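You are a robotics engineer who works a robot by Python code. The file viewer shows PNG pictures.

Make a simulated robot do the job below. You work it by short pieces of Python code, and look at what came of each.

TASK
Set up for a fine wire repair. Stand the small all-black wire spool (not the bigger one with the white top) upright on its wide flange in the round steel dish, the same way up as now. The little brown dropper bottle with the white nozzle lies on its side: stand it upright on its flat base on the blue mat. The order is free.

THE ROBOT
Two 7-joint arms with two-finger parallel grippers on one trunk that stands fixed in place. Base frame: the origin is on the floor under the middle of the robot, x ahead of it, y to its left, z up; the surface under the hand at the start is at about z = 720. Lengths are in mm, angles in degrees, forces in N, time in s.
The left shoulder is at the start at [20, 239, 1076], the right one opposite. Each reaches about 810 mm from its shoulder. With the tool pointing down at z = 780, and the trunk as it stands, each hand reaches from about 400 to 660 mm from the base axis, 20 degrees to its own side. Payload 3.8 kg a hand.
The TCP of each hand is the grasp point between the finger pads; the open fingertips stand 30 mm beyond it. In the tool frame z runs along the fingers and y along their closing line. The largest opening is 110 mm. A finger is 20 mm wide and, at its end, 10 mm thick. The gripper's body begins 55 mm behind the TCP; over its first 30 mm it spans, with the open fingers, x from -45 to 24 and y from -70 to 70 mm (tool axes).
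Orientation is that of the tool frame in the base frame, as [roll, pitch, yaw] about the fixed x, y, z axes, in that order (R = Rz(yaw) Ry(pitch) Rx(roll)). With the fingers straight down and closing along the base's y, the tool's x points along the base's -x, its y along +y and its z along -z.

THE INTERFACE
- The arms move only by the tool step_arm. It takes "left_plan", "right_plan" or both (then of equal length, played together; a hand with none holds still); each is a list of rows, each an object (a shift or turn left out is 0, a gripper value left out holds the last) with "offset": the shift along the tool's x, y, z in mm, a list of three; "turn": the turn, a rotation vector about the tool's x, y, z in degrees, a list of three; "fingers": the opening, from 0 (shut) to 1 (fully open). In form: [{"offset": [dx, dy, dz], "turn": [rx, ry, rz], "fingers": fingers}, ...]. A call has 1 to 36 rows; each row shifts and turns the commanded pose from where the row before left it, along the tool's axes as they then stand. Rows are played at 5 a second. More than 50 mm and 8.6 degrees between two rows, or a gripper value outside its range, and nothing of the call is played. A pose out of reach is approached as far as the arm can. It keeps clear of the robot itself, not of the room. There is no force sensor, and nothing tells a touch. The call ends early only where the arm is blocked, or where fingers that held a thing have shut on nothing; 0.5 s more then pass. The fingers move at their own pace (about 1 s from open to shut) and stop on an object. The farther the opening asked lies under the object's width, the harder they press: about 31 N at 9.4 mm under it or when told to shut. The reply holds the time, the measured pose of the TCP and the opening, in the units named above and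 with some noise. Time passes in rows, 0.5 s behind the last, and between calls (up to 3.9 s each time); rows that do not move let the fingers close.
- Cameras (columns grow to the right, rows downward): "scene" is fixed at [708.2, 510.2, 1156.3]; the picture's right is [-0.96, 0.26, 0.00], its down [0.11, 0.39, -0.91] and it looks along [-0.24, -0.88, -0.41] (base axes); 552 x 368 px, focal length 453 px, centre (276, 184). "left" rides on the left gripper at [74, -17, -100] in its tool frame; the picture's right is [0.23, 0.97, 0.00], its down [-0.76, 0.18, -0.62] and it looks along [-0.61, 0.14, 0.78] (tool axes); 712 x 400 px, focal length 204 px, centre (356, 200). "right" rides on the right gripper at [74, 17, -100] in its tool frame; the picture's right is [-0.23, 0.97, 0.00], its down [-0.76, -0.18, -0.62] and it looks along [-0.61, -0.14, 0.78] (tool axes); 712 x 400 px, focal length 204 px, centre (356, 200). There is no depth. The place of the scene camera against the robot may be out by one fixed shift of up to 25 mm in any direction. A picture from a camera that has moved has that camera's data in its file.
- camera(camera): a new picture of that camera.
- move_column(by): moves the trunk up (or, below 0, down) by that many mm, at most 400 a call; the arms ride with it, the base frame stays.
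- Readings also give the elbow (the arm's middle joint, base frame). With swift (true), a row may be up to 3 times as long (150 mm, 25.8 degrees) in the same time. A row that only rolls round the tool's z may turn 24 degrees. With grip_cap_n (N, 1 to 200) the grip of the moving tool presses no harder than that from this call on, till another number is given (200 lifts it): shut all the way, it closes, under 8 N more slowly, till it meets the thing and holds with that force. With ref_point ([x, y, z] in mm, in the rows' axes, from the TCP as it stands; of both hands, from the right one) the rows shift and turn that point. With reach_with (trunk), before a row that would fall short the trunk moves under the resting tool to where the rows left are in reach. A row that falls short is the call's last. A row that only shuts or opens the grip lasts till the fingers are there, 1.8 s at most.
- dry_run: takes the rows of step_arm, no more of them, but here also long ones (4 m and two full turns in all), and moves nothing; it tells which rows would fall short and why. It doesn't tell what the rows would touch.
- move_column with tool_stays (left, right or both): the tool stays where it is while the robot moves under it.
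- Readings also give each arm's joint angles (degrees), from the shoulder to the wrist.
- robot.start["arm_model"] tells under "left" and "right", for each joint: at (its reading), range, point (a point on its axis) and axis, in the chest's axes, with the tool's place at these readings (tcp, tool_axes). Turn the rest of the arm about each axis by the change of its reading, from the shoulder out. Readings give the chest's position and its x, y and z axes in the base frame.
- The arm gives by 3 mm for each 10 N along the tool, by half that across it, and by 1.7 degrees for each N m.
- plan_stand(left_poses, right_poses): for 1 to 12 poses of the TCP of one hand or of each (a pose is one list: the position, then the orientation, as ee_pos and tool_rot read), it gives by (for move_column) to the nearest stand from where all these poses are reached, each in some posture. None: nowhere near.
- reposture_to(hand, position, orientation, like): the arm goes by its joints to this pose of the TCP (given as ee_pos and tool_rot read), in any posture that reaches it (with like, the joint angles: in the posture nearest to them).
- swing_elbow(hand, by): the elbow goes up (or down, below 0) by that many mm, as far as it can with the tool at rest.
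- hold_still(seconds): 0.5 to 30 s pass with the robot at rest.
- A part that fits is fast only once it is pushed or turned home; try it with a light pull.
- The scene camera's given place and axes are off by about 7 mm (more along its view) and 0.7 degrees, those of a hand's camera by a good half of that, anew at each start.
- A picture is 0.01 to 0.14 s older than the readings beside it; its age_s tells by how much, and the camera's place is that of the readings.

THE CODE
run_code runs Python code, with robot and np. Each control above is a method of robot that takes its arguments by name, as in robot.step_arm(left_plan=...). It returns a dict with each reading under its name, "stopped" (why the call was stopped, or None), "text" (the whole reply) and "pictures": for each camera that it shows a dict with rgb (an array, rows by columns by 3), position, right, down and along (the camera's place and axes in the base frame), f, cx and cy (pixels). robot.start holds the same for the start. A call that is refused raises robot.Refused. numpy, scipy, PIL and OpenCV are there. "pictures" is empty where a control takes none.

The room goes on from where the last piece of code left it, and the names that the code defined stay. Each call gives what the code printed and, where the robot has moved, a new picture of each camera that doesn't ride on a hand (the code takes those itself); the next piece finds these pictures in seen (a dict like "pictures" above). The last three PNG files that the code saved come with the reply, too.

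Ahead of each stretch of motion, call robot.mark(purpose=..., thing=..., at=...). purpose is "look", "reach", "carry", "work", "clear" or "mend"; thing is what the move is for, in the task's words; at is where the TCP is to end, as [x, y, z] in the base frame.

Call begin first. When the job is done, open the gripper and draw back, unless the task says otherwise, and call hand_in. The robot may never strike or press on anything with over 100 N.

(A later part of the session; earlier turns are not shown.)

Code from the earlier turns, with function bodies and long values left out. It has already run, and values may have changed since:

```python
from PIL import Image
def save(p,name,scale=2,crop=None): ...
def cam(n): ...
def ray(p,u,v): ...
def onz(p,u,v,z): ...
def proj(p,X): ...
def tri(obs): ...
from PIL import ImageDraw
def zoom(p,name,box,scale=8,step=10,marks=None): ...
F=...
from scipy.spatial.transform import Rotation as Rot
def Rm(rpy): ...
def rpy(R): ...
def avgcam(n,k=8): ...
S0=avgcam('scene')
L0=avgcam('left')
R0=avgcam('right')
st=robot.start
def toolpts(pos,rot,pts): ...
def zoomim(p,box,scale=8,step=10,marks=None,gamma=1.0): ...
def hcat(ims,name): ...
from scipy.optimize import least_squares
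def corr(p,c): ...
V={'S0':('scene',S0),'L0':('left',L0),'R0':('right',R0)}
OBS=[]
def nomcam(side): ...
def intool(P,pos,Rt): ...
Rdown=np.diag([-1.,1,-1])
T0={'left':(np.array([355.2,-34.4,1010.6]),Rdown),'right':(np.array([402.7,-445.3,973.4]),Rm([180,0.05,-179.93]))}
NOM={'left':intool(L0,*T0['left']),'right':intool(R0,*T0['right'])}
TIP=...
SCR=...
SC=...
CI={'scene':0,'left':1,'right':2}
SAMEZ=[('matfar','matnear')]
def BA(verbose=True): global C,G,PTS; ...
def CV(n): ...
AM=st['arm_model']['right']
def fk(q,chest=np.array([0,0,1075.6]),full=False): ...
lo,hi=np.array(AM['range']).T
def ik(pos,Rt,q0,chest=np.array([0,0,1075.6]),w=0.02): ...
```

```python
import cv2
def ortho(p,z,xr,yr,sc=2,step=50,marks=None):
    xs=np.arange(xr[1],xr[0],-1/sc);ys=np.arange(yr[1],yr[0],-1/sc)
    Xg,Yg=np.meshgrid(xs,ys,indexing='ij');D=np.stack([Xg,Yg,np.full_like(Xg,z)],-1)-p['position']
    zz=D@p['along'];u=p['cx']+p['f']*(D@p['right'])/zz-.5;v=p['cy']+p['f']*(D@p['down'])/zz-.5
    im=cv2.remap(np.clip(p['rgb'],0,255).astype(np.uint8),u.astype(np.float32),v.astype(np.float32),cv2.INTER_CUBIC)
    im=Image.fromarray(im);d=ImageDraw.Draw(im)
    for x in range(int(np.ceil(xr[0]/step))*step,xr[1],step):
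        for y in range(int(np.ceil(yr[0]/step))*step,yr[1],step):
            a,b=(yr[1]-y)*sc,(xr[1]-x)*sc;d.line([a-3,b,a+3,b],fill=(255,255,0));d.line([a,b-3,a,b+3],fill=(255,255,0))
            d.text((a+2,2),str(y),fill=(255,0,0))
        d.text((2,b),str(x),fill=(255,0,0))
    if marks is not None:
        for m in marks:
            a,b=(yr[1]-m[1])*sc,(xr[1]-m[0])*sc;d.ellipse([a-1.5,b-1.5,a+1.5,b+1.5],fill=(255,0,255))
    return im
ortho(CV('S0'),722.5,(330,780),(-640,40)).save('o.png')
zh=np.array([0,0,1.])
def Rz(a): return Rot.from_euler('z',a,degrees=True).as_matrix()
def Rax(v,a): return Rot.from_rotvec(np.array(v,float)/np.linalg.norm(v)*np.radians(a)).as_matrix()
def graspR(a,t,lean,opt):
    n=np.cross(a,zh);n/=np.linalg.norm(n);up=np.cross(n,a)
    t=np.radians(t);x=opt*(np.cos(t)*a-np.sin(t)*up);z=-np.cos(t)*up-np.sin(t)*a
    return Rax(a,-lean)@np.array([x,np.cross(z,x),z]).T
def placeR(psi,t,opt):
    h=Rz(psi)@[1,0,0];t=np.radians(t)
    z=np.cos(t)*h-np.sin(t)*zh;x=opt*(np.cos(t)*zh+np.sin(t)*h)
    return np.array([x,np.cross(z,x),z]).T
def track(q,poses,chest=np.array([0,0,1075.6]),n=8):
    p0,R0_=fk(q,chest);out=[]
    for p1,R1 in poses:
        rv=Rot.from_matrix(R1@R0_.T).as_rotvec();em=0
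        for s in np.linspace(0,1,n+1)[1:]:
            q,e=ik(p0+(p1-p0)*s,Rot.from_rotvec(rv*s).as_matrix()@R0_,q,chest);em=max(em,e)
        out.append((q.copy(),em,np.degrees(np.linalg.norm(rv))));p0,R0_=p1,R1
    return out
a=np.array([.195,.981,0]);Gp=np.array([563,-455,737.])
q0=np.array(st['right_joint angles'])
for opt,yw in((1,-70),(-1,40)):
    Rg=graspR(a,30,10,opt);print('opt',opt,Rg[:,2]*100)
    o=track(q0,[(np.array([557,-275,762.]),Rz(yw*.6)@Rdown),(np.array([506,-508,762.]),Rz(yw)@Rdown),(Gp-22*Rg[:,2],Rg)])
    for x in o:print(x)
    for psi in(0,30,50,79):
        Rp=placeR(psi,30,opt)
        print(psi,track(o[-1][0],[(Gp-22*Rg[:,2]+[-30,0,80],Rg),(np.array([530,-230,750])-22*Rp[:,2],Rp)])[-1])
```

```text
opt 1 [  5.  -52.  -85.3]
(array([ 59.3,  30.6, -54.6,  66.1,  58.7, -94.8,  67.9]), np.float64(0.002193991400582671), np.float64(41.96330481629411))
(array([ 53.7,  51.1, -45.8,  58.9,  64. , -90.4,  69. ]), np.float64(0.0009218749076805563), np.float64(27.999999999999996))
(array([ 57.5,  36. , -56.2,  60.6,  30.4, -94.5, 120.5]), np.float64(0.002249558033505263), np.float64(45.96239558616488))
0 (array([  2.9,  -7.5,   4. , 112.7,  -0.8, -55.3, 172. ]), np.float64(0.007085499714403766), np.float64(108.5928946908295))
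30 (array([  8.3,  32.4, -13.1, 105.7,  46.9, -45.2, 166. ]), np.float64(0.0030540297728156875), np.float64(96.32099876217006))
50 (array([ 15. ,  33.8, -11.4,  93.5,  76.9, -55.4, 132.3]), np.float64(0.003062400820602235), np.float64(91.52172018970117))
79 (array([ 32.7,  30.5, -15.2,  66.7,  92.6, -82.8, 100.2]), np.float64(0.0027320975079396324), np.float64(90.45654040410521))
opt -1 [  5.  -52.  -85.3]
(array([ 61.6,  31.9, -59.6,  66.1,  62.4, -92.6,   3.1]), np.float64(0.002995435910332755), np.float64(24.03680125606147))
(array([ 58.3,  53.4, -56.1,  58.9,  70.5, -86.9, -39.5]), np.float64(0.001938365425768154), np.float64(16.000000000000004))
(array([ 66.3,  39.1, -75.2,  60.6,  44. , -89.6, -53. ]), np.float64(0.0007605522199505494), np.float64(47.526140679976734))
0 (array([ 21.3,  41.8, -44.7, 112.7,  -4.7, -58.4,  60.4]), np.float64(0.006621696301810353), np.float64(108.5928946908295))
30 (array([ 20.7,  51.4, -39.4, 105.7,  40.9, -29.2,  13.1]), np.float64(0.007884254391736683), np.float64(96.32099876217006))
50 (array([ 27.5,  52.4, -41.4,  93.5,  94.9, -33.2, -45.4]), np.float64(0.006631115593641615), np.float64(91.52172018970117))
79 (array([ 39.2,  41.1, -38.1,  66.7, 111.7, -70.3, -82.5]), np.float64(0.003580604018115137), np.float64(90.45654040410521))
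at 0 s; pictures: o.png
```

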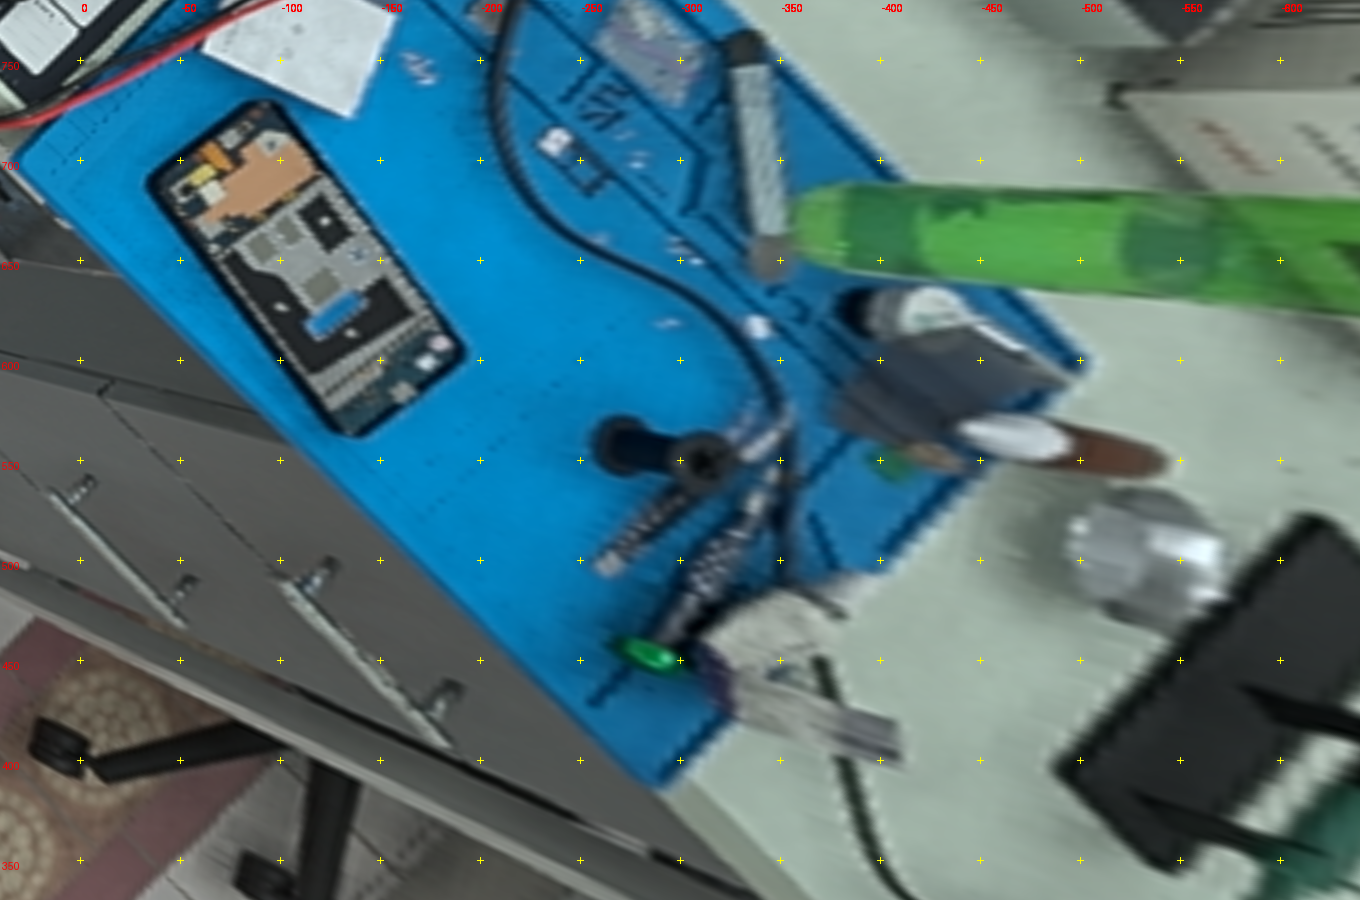

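```python
from scipy.interpolate import CubicSpline, PchipInterpolator
CMD=dict(p=np.array([402.8,-445.4,973.3]),R=Rm([180,0.03,-179.95]),g=110.)
def mkrows(poses):
    p,R=CMD['p'],CMD['R'];rows=[]
    for p1,R1,g in poses:
        rows.append(dict(offset=(R.T@(p1-p)).tolist(),turn=np.degrees(Rot.from_matrix(R.T@R1).as_rotvec()).tolist(),fingers=float(np.clip(g/110,0,1))))
        p,R=p1,R1
    return rows
def bez(P,s):
    P=[np.array(p,float) for p in P]
    while len(P)>1:P=[(1-s)*a+s*b for a,b in zip(P[:-1],P[1:])]
    return P[0]
def ease(s): return .5-.5*np.cos(np.pi*np.clip(s,0,1))
def path(ctrl,R1,n,g=None,rwin=(0,1),gwin=(0,1),start=None):
    p0,R0_,g0=start or (CMD['p'],CMD['R'],CMD['g'])
    rv=Rot.from_matrix(R1@R0_.T).as_rotvec();g=g0 if g is None else g
    ss=np.linspace(0,1,400);pp=np.array([bez([p0]+list(ctrl),s) for s in ss]);L=np.r_[0,np.cumsum(np.linalg.norm(np.diff(pp,axis=0),axis=1))]+ss*1e-9
    out=[]
    for u in np.linspace(0,1,n+1)[1:]:
        s=np.interp(ease(u)*L[-1],L,ss)
        out.append((bez([p0]+list(ctrl),s),Rot.from_rotvec(rv*ease((u-rwin[0])/(rwin[1]-rwin[0]))).as_matrix()@R0_,g0+(g-g0)*np.clip((u-gwin[0])/(gwin[1]-gwin[0]),0,1)))
    return out
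def show(poses):
    rows=mkrows(poses);print('rows',len(rows),'max mm',max(np.linalg.norm(r['offset']) for r in rows),'max deg',max(np.linalg.norm(r['turn']) for r in rows))
    print(robot.dry_run(right_plan=rows)['text'])
def go(poses,**kw):
    global LAST
    LAST=robot.step_arm(right_plan=mkrows(poses),**kw)
    CMD.update(p=poses[-1][0],R=poses[-1][1],g=poses[-1][2])
    print('stopped',LAST['stopped'],'t',LAST['t'],'pos',LAST['right_ee_pos'],'err',np.array(LAST['right_ee_pos'])-CMD['p'],'roterr',np.degrees(Rot.from_matrix(Rm(LAST['right_tool_rot'])@CMD['R'].T).as_rotvec()).round(2).tolist(),'grip',LAST['right_grip_width'])
    print('q',LAST['right_joint angles'],'elbow',LAST['right_elbow'],'chest',LAST['chest position'],list(LAST['pictures']))
    return LAST
Rs=Rz(20)@Rdown
P=path([(500,-335,960),(557,-273.5,900),(557,-273.5,805)],Rs,12,g=50,gwin=(.1,.8))
show(P)
robot.mark(purpose='reach',thing='small all-black wire spool',at=[557,-273.5,763])
r=go(P);print(r['text'])
R1=avgcam('right');V['R1']=('right',R1)
print(intool(R1,CMD['p'],CMD['R'])['position'],intool(R1,np.array(r['right_ee_pos']),Rm(r['right_tool_rot']))['position'])
save(R1,'r.png',2)
```

```text
rows 12 max mm 40.83737658042471 max deg 2.581722864356665
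every row is in reach
stopped None t 2.8 pos [556.8, -272.2, 805.3] err [-0.2  1.3  0.3] roterr [0.06, 0.13, -0.2] grip 50.1
q [71.3, 35.4, -71.4, 69.2, 73.3, -91.5, 11.3] elbow [287.1, -402.7, 995.6] chest [0.1, -0.6, 1075.8] []
t: 2.8
left_ee_pos: [355.2, -34.3, 1010.8]
left_tool_rot: [180.0, 0.0, -180.0]
left_grip_width: 109.8
left_joint angles: [87.3, 4.3, -64.8, 98.5, 91.1, -115.2, 93.9]
left_elbow: [344.7, 236.8, 1075.6]
right_ee_pos: [556.8, -272.2, 805.3]
right_tool_rot: [179.9, -0.1, -160.2]
right_grip_width: 50.1
right_joint angles: [71.3, 35.4, -71.4, 69.2, 73.3, -91.5, 11.3]
right_elbow: [287.1, -402.7, 995.6]
right joints allow a turn about the tool's z of: [160.0, -180.0]
trunk travel left (down, up): [-173.0, 397.0]
chest position: [0.1, -0.6, 1075.8]
chest axes: [[1.0, 0.0, 0.0], [0.0, 1.0, 0.0001], [0.0, -0.0001, 1.0]]
[  73.5   17.5 -100.5] [  74.    16.1 -100. ]
at 3 s; pictures: scene, r.png
```

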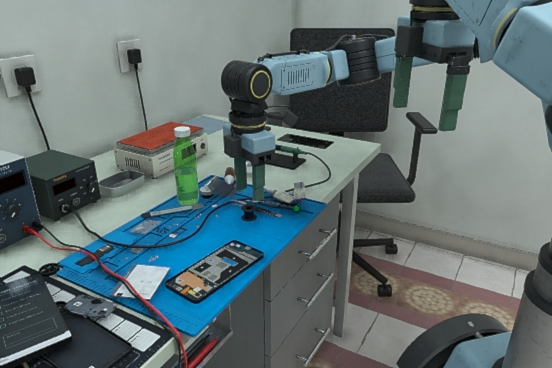

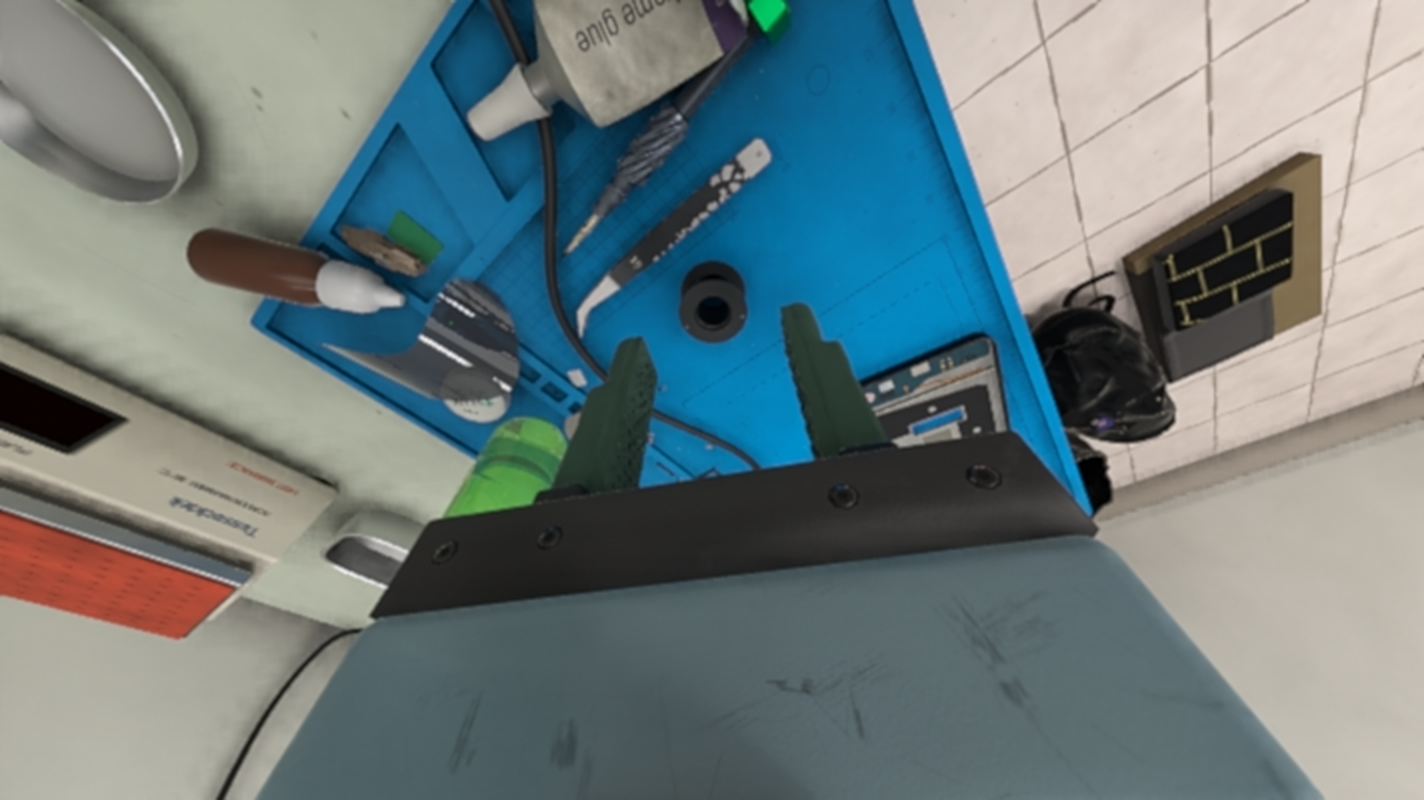

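```python
HP={'L0':[(np.array(st['left_ee_pos']),Rm(st['left_tool_rot'])),(np.array([355.1,-34.4,1010.4]),Rdown)],
    'R0':[(np.array(st['right_ee_pos']),Rm(st['right_tool_rot'])),(np.array([402.9,-445.3,973.1]),Rm([180,0.03,-179.95]))],
    'R1':[(np.array(r['right_ee_pos']),Rm(r['right_tool_rot'])),(CMD['p'],CMD['R'])]}
print([cam('right')['position'] for i in range(3)], fk(np.array(r['right_joint angles']))[0])
print({k:np.round(1000*intool(R1,*HP['R1'][0])[k]) for k in('along','right')})
S1=avgcam('scene')
zoomim(R1,(275,60,405,205),7,10,gamma=.6).save('r.png')
zoomim(R1,(0,0,290,220),5,20,gamma=.8).save('r2.png')
hcat([zoomim(S0,(232,195,267,230),18,5,gamma=.6),zoomim(L0,(205,152,240,187),18,5,gamma=.6)],'s.png')
```

```text
[array([ 481.9, -282.2,  905.5]), array([ 481.9, -282.2,  905.5]), array([ 481.9, -282.2,  905.5])] [ 556.5 -273.   804. ]
{'along': array([-608., -142.,  781.]), 'right': array([-228.,  974.,    0.])}
at 3 s; pictures: r.png, r2.png, s.png
```

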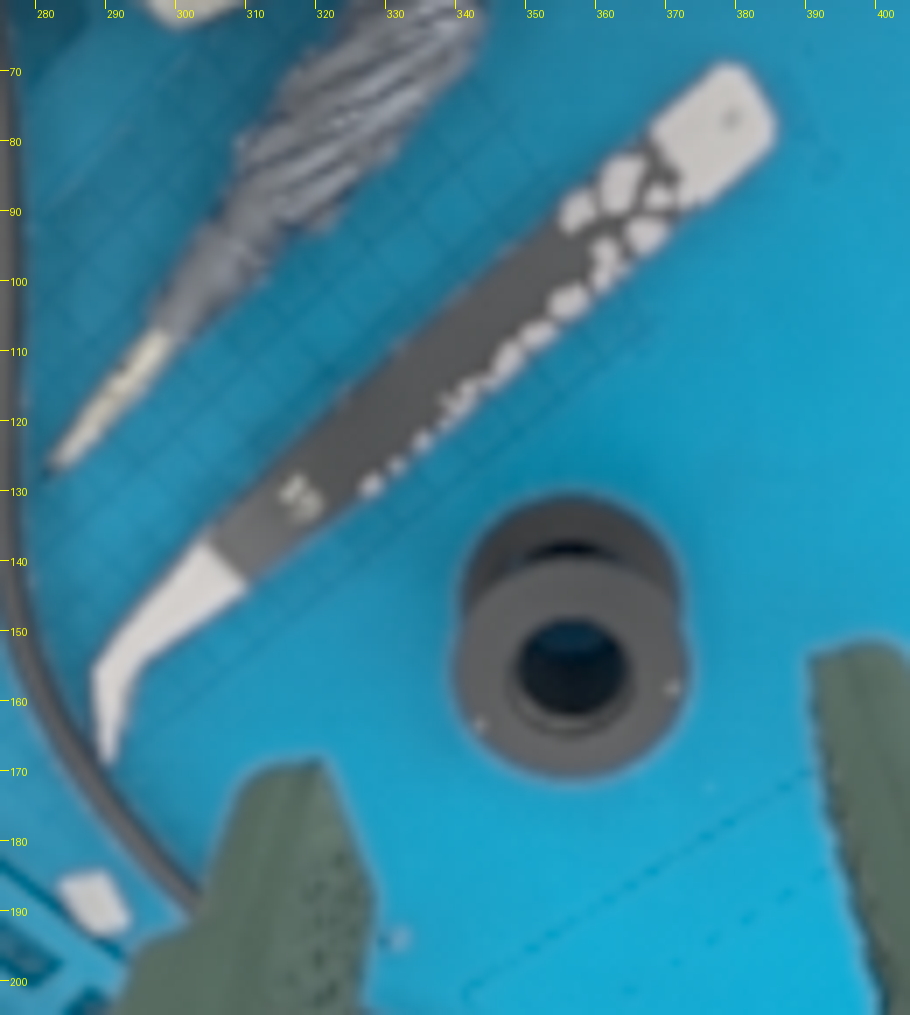

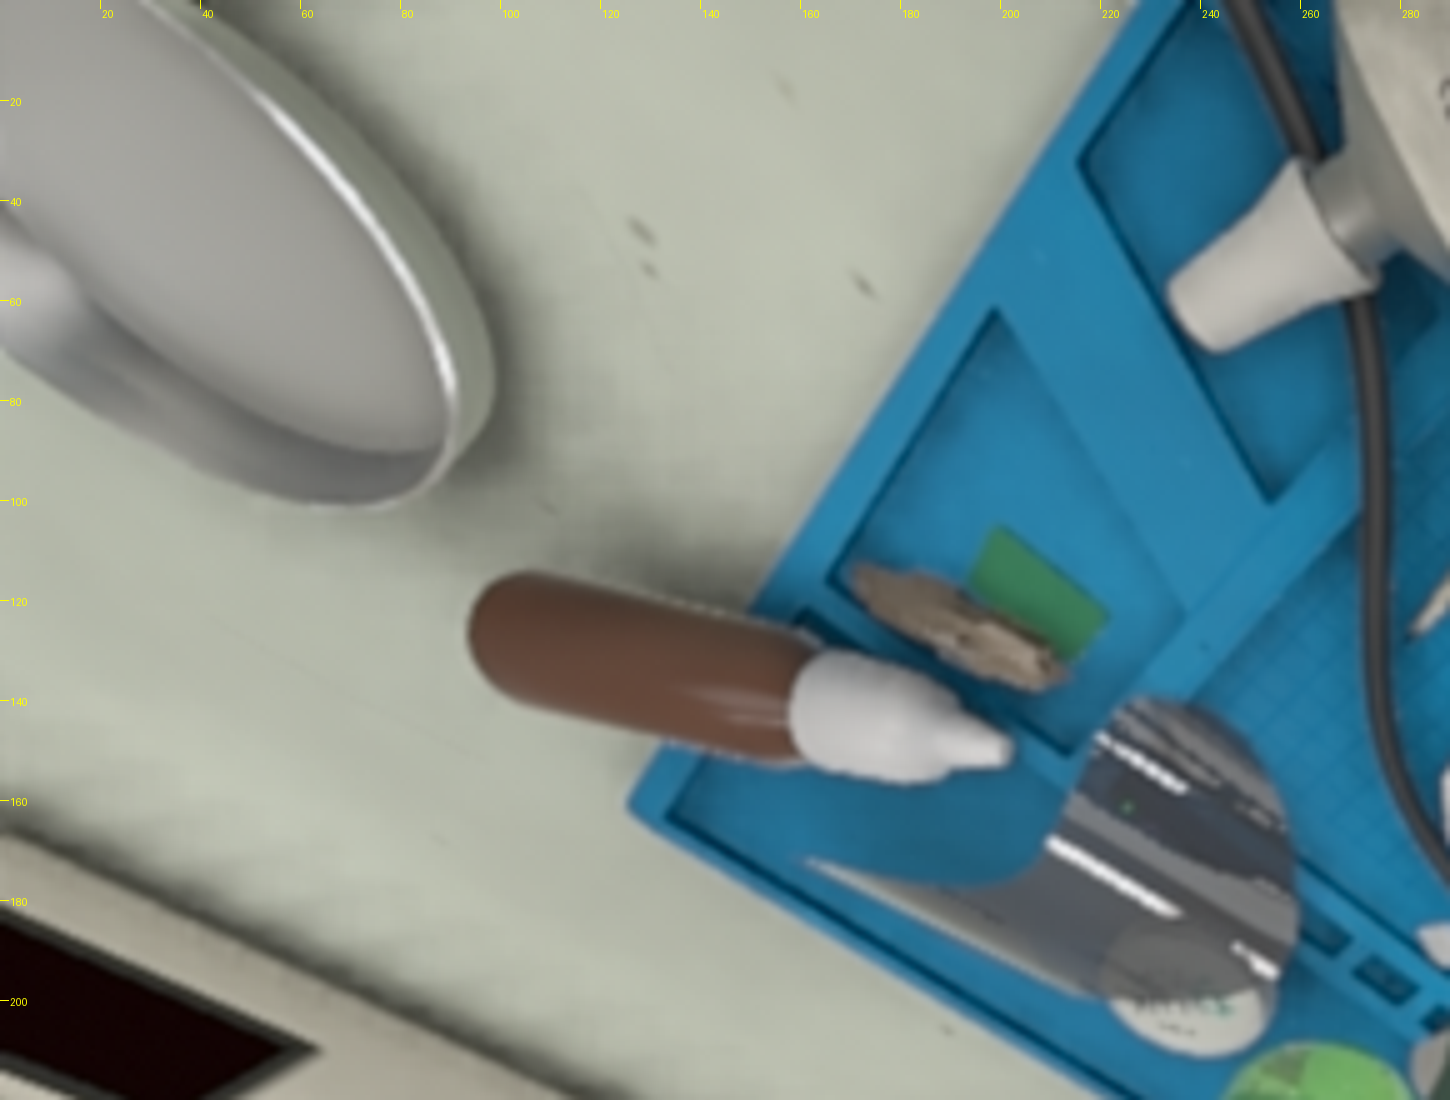

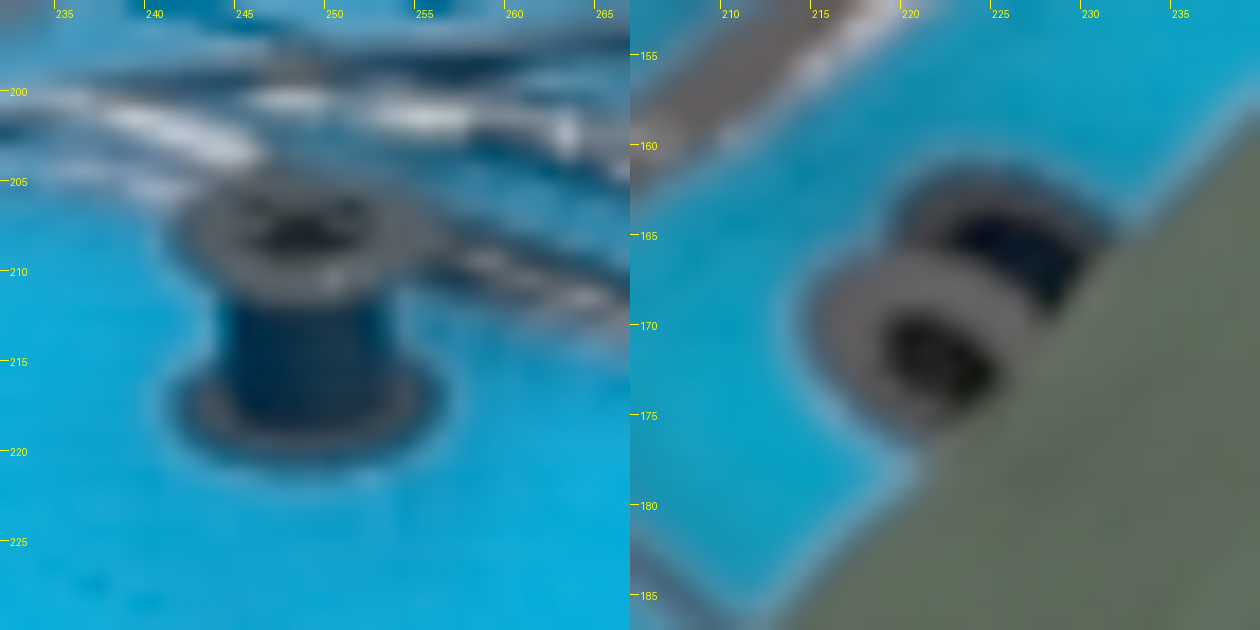

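```python
def nomcam(side):
    s=1 if side=='right' else -1
    al=np.array([-0.6064,-0.141*s,0.7826]);ri=np.array([-0.2268*s,0.974,0]);al/=np.linalg.norm(al);ri-=al*(al@ri);ri/=np.linalg.norm(ri)
    return dict(position=np.array([73.6,17.1*s,-100.3]),right=ri,down=np.cross(al,ri),along=al,f=203.5,cx=356.,cy=200.)
NOM={s:nomcam(s) for s in('left','right')}
def Bm(p):
    U,_,Vt=np.linalg.svd(np.array([p['right'],p['down'],p['along']]).T);return U@Vt
POSE={}
def addview(n,side,pic,poses):
    N=NOM[side];Rt=Bm(pic)@Bm(N).T;pt=pic['position']-Rt@N['position']
    ps=list(poses)+[(pt,Rt)]
    p=np.mean([a for a,b in ps],0);R=Rot.from_matrix([b for a,b in ps]).mean().as_matrix()
    q=dict(pic);q['position']=p+R@N['position']
    for k in('right','down','along'):q[k]=R@N[k]
    V[n]=(side,q);POSE[n]=(p,R)
addview('L0','left',L0,HP['L0']);addview('R0','right',R0,HP['R0']);addview('R1','right',R1,HP['R1'])
def ob(k,s=0.6,**kw):
    for n,uv in kw.items():
        OBS[:]=[o for o in OBS if not(o[0]==k and o[1]==n)];OBS.append((k,n,uv,s))
ob('spooltop',.4,R1=(356.5,156.3),S0=(248.6,207.7),L0=(221.7,171.4))
ob('spoolbot',.5,R1=(356.3,145),S0=(249,217.2))
ob('tip',R1=(201,149.7));ob('white',R1=(288.5,189));ob('matfar',R1=(125,161));ob('glue',1,R1=(239,62.5));ob('base',2,R1=(109,127.5))
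ob('twz',.8,R1=(382.5,73),L0=(229.3,141.5),R0=(471.5,131.5),S0=(280.5,216))
ob('speck1',R1=(128,46),R0=(365.3,155.5),L0=(123,121));ob('speck2',R1=(172.5,57),R0=(378.5,142.7),L0=(141.5,126.5))
TIPS=[(s,a,b*55,uv) for s in TIP for (a,b),uv in TIP[s]]+[('right',1,-25,(321,167.8)),('right',-1,-25,(329,189)),('right',1,25,(390,153.5))]
SAMEZ=[('matfar','matnear'),('speck1','speck2')]
def BA(verbose=True,only=None):
    global C,PTS,G,DV
    names=sorted({o[0] for o in OBS if sum(1 for q in OBS if q[0]==o[0])>1})
    hv=[n for n in V if V[n][0]!='scene'];nv=len(hv)*6
    X0=[tri([(V[n][1],*uv) for k,n,uv,s in OBS if k==nm])[0] for nm in names]
    x0=np.r_[np.zeros(18),[9.5,30,24,-63,24,44],np.zeros(nv),np.ravel(X0)]
    def res(x):
        c=x[:18].reshape(3,6);w,zt,sx,sz,y1,y2=x[18:24];dv=dict(zip(hv,x[24:24+nv].reshape(-1,6)));X=dict(zip(names,x[24+nv:].reshape(-1,3)))
        r=[c[0,:3]/14,c[0,3:]/.6,c[1,:3]/3,c[1,3:]/.35,c[2,:3]/3,c[2,3:]/.35,[(w-9.5)/1,(zt-30)/.7,(sx-24)/1,(sz+63)/5]]
        for n in hv:r+= [dv[n][:3]/.6,dv[n][3:]/.1]
        Vc={n:corr(p,c[CI[cn]]+dv.get(n,0)) for n,(cn,p) in V.items()}
        for k,n,uv,s in OBS:
            if k in X: r.append((proj(Vc[n],X[k])-uv)/s)
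        qs={s:corr(NOM[s],c[CI[s]]) for s in NOM}
        for s,a,y,uv in TIPS: r.append((proj(qs[s],[a*w,y,zt])-uv)/.7)
        for s in qs:
            for y,uv in zip((-y2,-y1,y1,y2),SCR[s]): r.append((proj(qs[s],[sx,y,sz])-uv)/1.2)
        for Xs,uv in SC: r.append((proj(Vc['S0'],Xs)-uv)/.7)
        for a,b in SAMEZ: r.append([(X[a][2]-X[b][2])/.5])
        return np.concatenate(r)
    s=least_squares(res,x0,loss='soft_l1',f_scale=2)
    C=s.x[:18].reshape(3,6);G=s.x[18:24];DV=dict(zip(hv,s.x[24:24+nv].reshape(-1,6)));PTS=dict(zip(names,s.x[24+nv:].reshape(-1,3)))
    sd=np.sqrt(np.diag(np.linalg.inv(s.jac.T@s.jac)))[24+nv:]
    if verbose:
        print('cost',s.cost,len(s.fun)-len(s.x));print(np.round(C,2).tolist(),G)
        for i,nm in enumerate(names):
            if only is None or nm in only: print(nm,PTS[nm],'sd',sd[3*i:3+3*i],[(n,(proj(CV(n),PTS[nm])-uv).round(1).tolist()) for k,n,uv,s_ in OBS if k==nm])
def CV(n): return corr(V[n][1],C[CI[V[n][0]]]+DV.get(n,0))
def CS(p): return corr(p,C[0])
BA()
def circ(c,r,ax=(0,0,1),n=24):
    ax=np.array(ax,float)/np.linalg.norm(ax);u=np.cross(ax,[1,0.01,0]);u/=np.linalg.norm(u);v=np.cross(ax,u)
    return [np.array(c)+r*(np.cos(t)*u+np.sin(t)*v) for t in np.linspace(0,2*np.pi,n,endpoint=False)]
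z=PTS['spooltop'][2];print(np.linalg.norm(onz(CV('R1'),339.5,155.5,z)-onz(CV('R1'),373.5,155.5,z)))
z=PTS['spoolbot'][2];print(np.linalg.norm(onz(CV('R1'),340.3,145,z)-onz(CV('R1'),372.3,145,z)))
p,R=POSE['R1']
zoomim(CS(S1),(215,150,295,230),10,5,marks=[p+R@[x,y,30] for x in(-10,10) for y in(-35,-25,25,35)]).save('s.png')
```

```text
cost 56.821447102786465 99
[[-16.75, -1.03, -10.23, -0.48, 0.56, -0.13], [0.81, 0.68, -6.48, -0.23, 0.43, -0.01], [-1.68, -1.18, -3.6, -0.09, 0.14, -0.04]] [  9.6  29.9  23.3 -62.6  24.7  44.7]
ball [ 460.5 -267.6  730.8] sd [1.  1.  1.5] [('S0', [0.1, -0.2]), ('L0', [0.2, 0.5]), ('R0', [-0.3, -0.4])]
base [ 561.1 -482.1  737. ] sd [1.9 3.  2.9] [('S0', [-0.5, 0.1]), ('L0', [2.0, -0.1]), ('R0', [0.1, -0.0]), ('R1', [-1.4, -0.1])]
bigspool [ 628.9 -392.   738.4] sd [2.7 2.6 3.1] [('S0', [-0.4, -0.0]), ('L0', [-0.3, -0.3]), ('R0', [0.3, -0.2])]
dish [ 508.1 -508.5  731.3] sd [1.2 1.6 1.8] [('S0', [0.1, 0.0]), ('L0', [0.1, -0.2]), ('R0', [-0.0, 0.3])]
gcap [ 670.3 -377.1  881.5] sd [3.1 3.9 3.1] [('S0', [0.3, 0.9]), ('L0', [-0.3, 0.6])]
glue [ 501.7 -364.   736.4] sd [0.9 1.  1.6] [('S0', [-0.1, -0.3]), ('L0', [0.9, -0.1]), ('R0', [0.1, -0.1]), ('R1', [-0.9, 0.1])]
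matfar [ 602.2 -502.3  722.6] sd [1.3 1.6 1.4] [('S0', [0.3, 0.0]), ('L0', [-0.1, -0.1]), ('R0', [-0.7, 0.3]), ('R1', [0.3, -0.1])]
matnear [ 389.3 -285.   722.5] sd [0.9 1.  1.4] [('S0', [-0.3, 0.6]), ('L0', [-1.0, -0.1]), ('R0', [0.7, 0.0])]
speck1 [ 503.6 -453.   715.7] sd [1.  1.5 1.8] [('R1', [0.2, -0.0]), ('R0', [-1.2, -0.2]), ('L0', [0.3, 0.1])]
speck2 [ 506.7 -423.2  715.4] sd [1.  1.3 1.8] [('R1', [-0.2, -0.3]), ('R0', [1.1, 10.8]), ('L0', [0.2, -0.3])]
spoolbot [ 559.  -273.8  720.5] sd [1.1 0.8 1.7] [('R1', [-0.0, 0.1]), ('S0', [0.2, 0.1])]
spooltop [ 559.8 -273.5  742.4] sd [1.  0.7 1.4] [('R1', [0.0, -0.1]), ('S0', [-0.0, 0.0]), ('L0', [-0.0, 0.3])]
tip [ 573.4 -412.8  736. ] sd [1.1 1.2 1.6] [('S0', [-0.1, 0.5]), ('L0', [-0.4, 0.1]), ('R0', [0.3, -0.5]), ('R1', [-0.1, 0.2])]
twz [ 497.3 -260.2  721.7] sd [0.9 0.8 1.7] [('R1', [0.4, 0.2]), ('L0', [-0.6, -0.1]), ('R0', [-0.5, -0.4]), ('S0', [-0.2, 0.0])]
white [ 619.5 -343.1  720.6] sd [1.3 1.  1.7] [('S0', [-0.2, -0.1]), ('L0', [-0.1, -0.2]), ('R0', [0.0, -0.0]), ('R1', [0.1, -0.0])]
30.05690959487913
30.95884109311706
at 3 s; pictures: s.png
```

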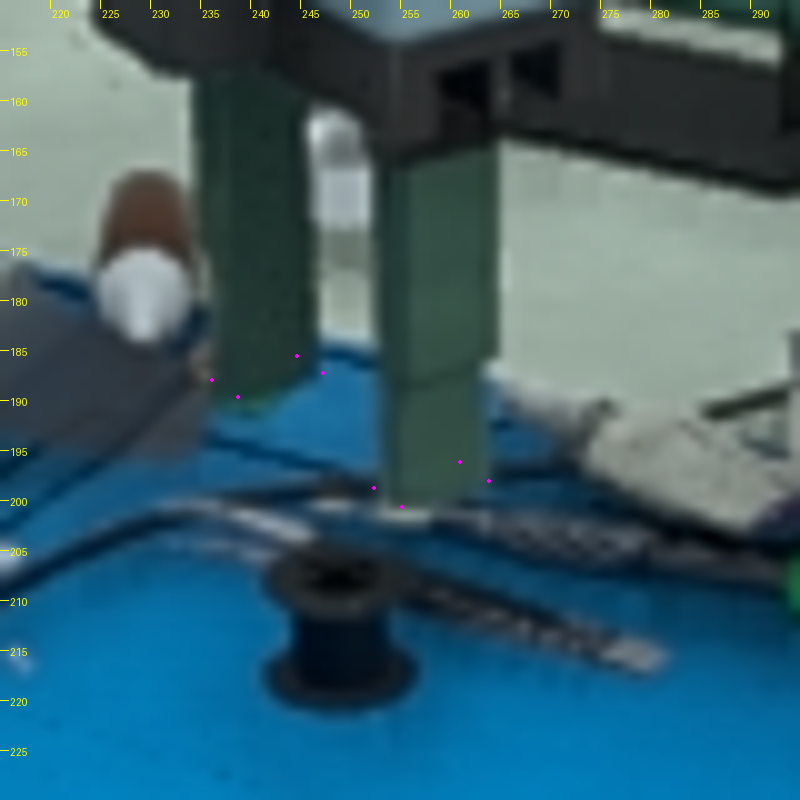

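```python
OBS[:]=[o for o in OBS if not(o[0]=='speck2' and o[1]=='R0')]
p,R=POSE['R1']
SC+= [(p+R@[-9.5,-25,30],(238.8,190)),(p+R@[9.5,-25,30],(246.7,187.6)),(p+R@[-9,34,30],(255.3,200.8)),(p+R@[9,34,30],(263.5,198.5))]
BA(only=('spooltop','spoolbot','dish','speck1','tip','matfar'))
zd=PTS['dish'][2]
rim=np.array([onz(CV('R1'),u,v,zd) for u,v in[(30,0.5),(55,22),(71,40),(83,60),(90,80),(87,93),(78,99.5),(66,100.7),(50,98),(30,89),(2,71)]])
s=least_squares(lambda x:np.linalg.norm(rim[:,:2]-x[:2],axis=1)-x[2],[507,-508,33]);print(s.x,s.fun)
dc=np.r_[s.x[:2],zd];rr=s.x[2]
m=circ(dc,rr)+circ([dc[0],dc[1],717.5],27)
hcat([zoomim(CV('R0'),(310,142,365,192),9,5,marks=m),zoomim(CV('L0'),(50,92,115,147),8,5,marks=m),zoomim(CV('S0'),(228,150,268,185),12,5,marks=m)],'d.png')
zoomim(CV('R1'),(0,0,120,120),6,10,marks=m).save('d2.png')
```

```text
cost 21.505778164645477 105
[[-15.78, -1.59, -8.93, -0.49, 0.5, -0.08], [0.81, 0.79, -6.61, -0.22, 0.43, -0.03], [-1.62, -1.03, -3.73, -0.06, 0.12, -0.04]] [  9.6  29.8  23.3 -62.8  24.7  44.8]
dish [ 508.  -508.5  731.8] sd [1.1 1.5 1.6] [('S0', [0.2, 0.0]), ('L0', [0.1, -0.3]), ('R0', [0.0, 0.4])]
matfar [ 602.  -502.3  723.1] sd [1.1 1.6 1.2] [('S0', [0.3, 0.1]), ('L0', [-0.1, -0.2]), ('R0', [-0.6, 0.4]), ('R1', [0.3, -0.1])]
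speck1 [ 503.1 -451.2  718.3] sd [0.9 1.4 1.5] [('R1', [-0.0, -0.2]), ('R0', [-0.3, 0.1]), ('L0', [0.3, 0.4])]
spoolbot [ 558.8 -273.9  721.1] sd [0.8 0.8 1.3] [('R1', [-0.0, 0.1]), ('S0', [0.2, 0.1])]
spooltop [ 559.7 -273.6  743. ] sd [0.7 0.7 1. ] [('R1', [0.0, -0.1]), ('S0', [-0.1, 0.0]), ('L0', [-0.1, 0.2])]
tip [ 573.2 -412.8  736.5] sd [1.  1.2 1.4] [('S0', [-0.1, 0.5]), ('L0', [-0.4, -0.0]), ('R0', [0.4, -0.4]), ('R1', [-0.1, 0.2])]
[ 510.2 -509.9   34.6] [-0.1  0.1  0.2 -0.3  0.2 -0.1 -0.1 -0.1  0.4 -0.1 -0.1]
at 3 s; pictures: d.png, d2.png
```

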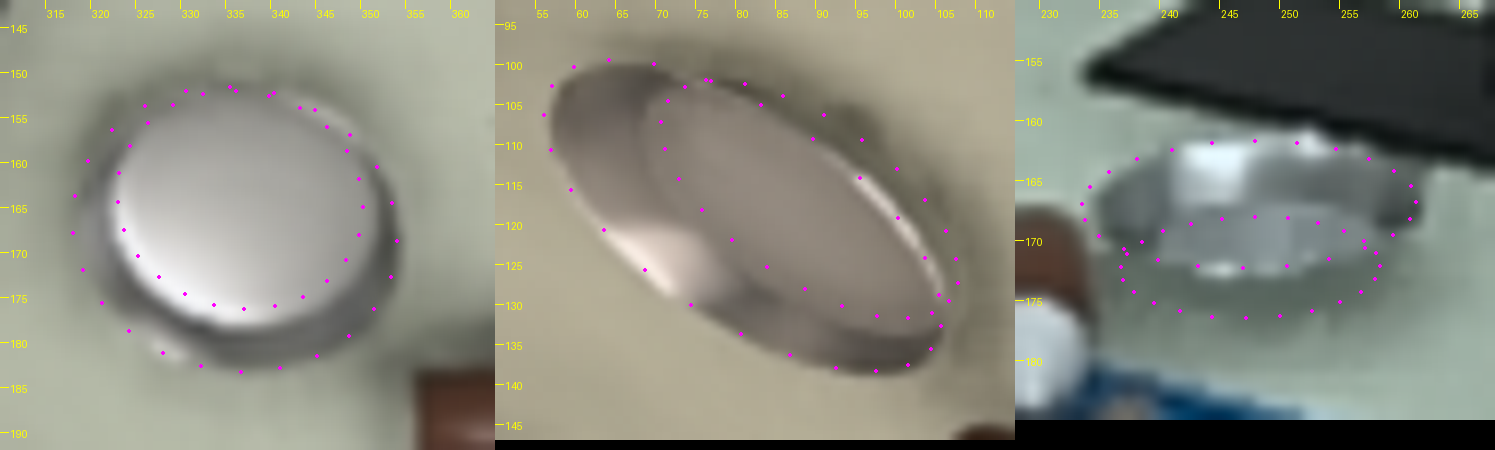

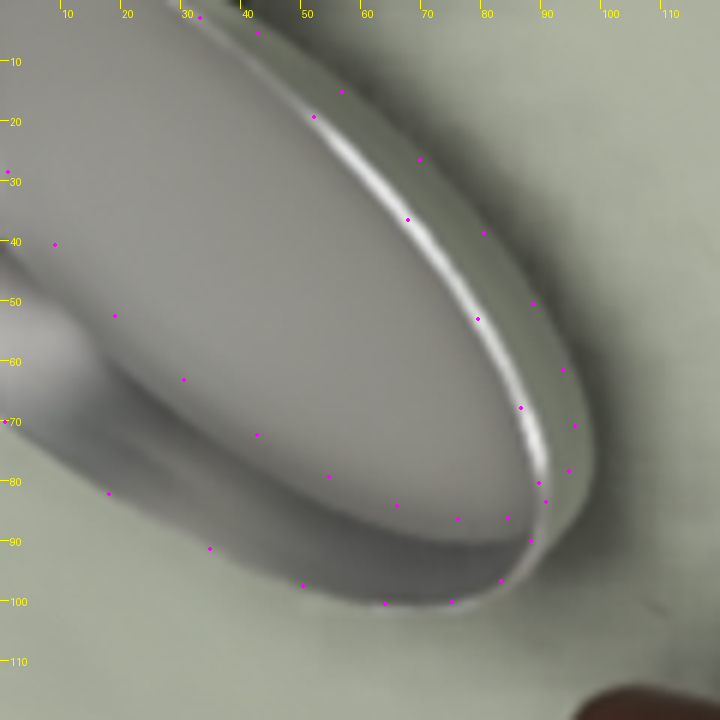

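```python
robot.mark(purpose='reach',thing='small all-black wire spool',at=[559.4,-273.9,764])
P=path([(559.4,-273.9,790),(559.4,-273.9,764)],Rs,5,g=42)
P+=[(P[-1][0],Rs,42),(P[-1][0],Rs,0)]
r=go(P,grip_cap_n=12)
def snap(n,r):
    pic=avgcam('right');addview(n,'right',pic,[(np.array(r['right_ee_pos']),Rm(r['right_tool_rot'])),(CMD['p'],CMD['R'])]);return pic
R2=snap('R2',r);S2=avgcam('scene')
zoomim(R2,(260,110,460,260),6,10,gamma=.6).save('r.png')
zoomim(CS(S2),(215,165,295,235),10,5,gamma=.7).save('s.png')
```

```text
stopped None t 4.9 pos [559.2, -273.6, 765.1] err [-0.2  0.3  1.1] roterr [0.03, 0.22, -0.2] grip 30.4
q [68.0, 33.7, -71.9, 65.4, 71.4, -87.3, 9.4] elbow [287.8, -394.2, 979.4] chest [0.1, -0.6, 1075.8] []
at 5 s; pictures: scene, r.png, s.png
```

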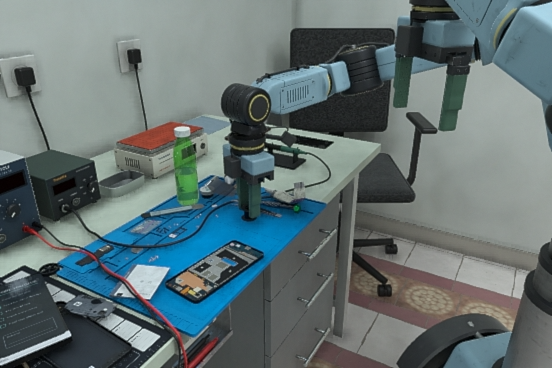

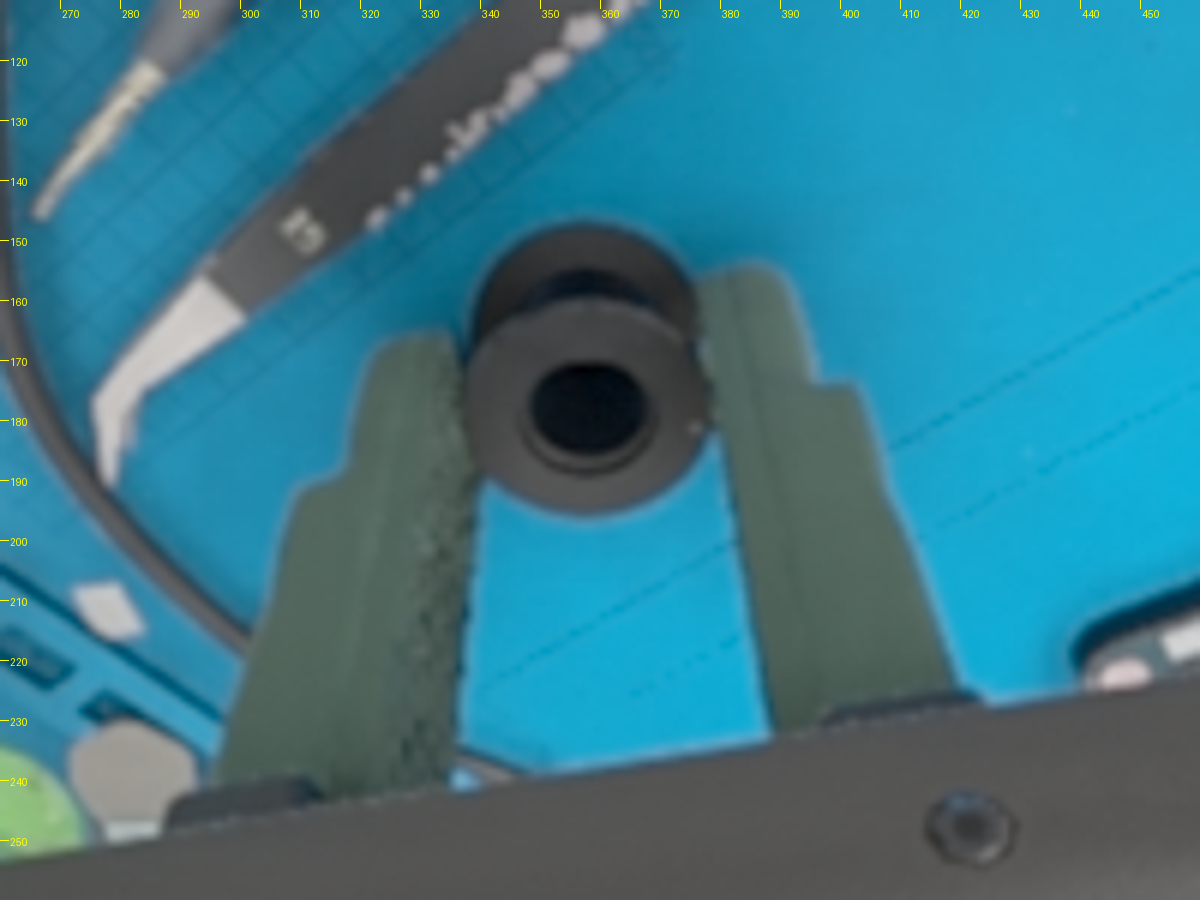

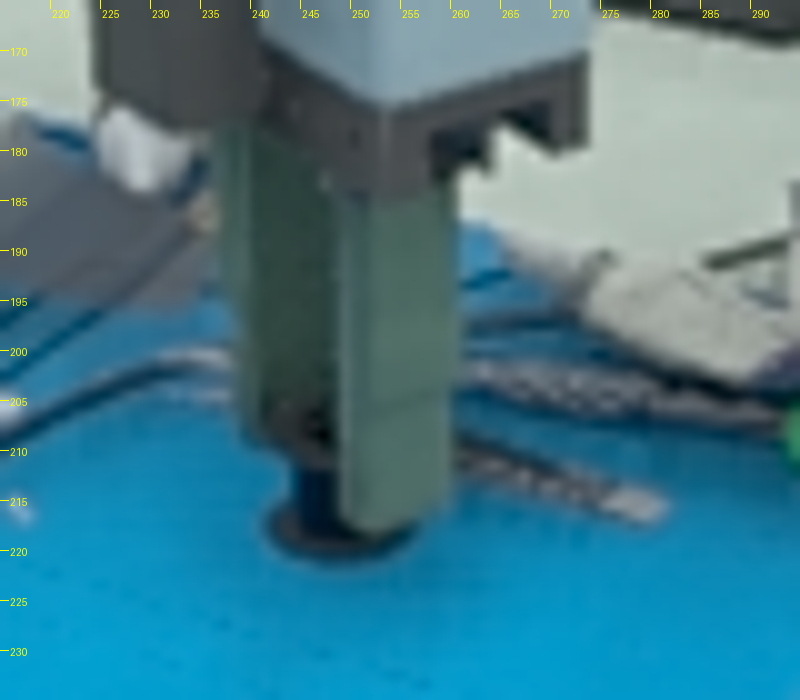

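```python
Rd=Rz(55)@Rdown
P=path([(559.4,-273.9,860),(545,-320,850),(515,-470,850),(509,-509,860),(509,-509,790)],Rd,14)
show(P)
robot.mark(purpose='carry',thing='small all-black wire spool',at=[509,-509,763])
r=go(P)
R3=snap('R3',r);S3=avgcam('scene')
save(R3,'r.png',2)
zoomim(R3,(270,100,500,260),6,10,gamma=.7).save('r2.png')
zoomim(CS(S3),(205,125,295,200),10,5,gamma=.7).save('s.png')
```

```text
rows 14 max mm 36.1041561546801 max deg 3.8941163442355062
every row is in reach
stopped None t 8.0 pos [509.1, -508.4, 791.5] err [0.1 0.6 1.5] roterr [-0.08, 0.06, -0.2] grip 30.3
q [68.7, 56.0, -70.9, 59.8, 79.2, -85.2, -52.5] elbow [212.5, -488.6, 1014.2] chest [0.2, -0.7, 1075.4] []
at 8 s; pictures: scene, r.png, r2.png, s.png
```

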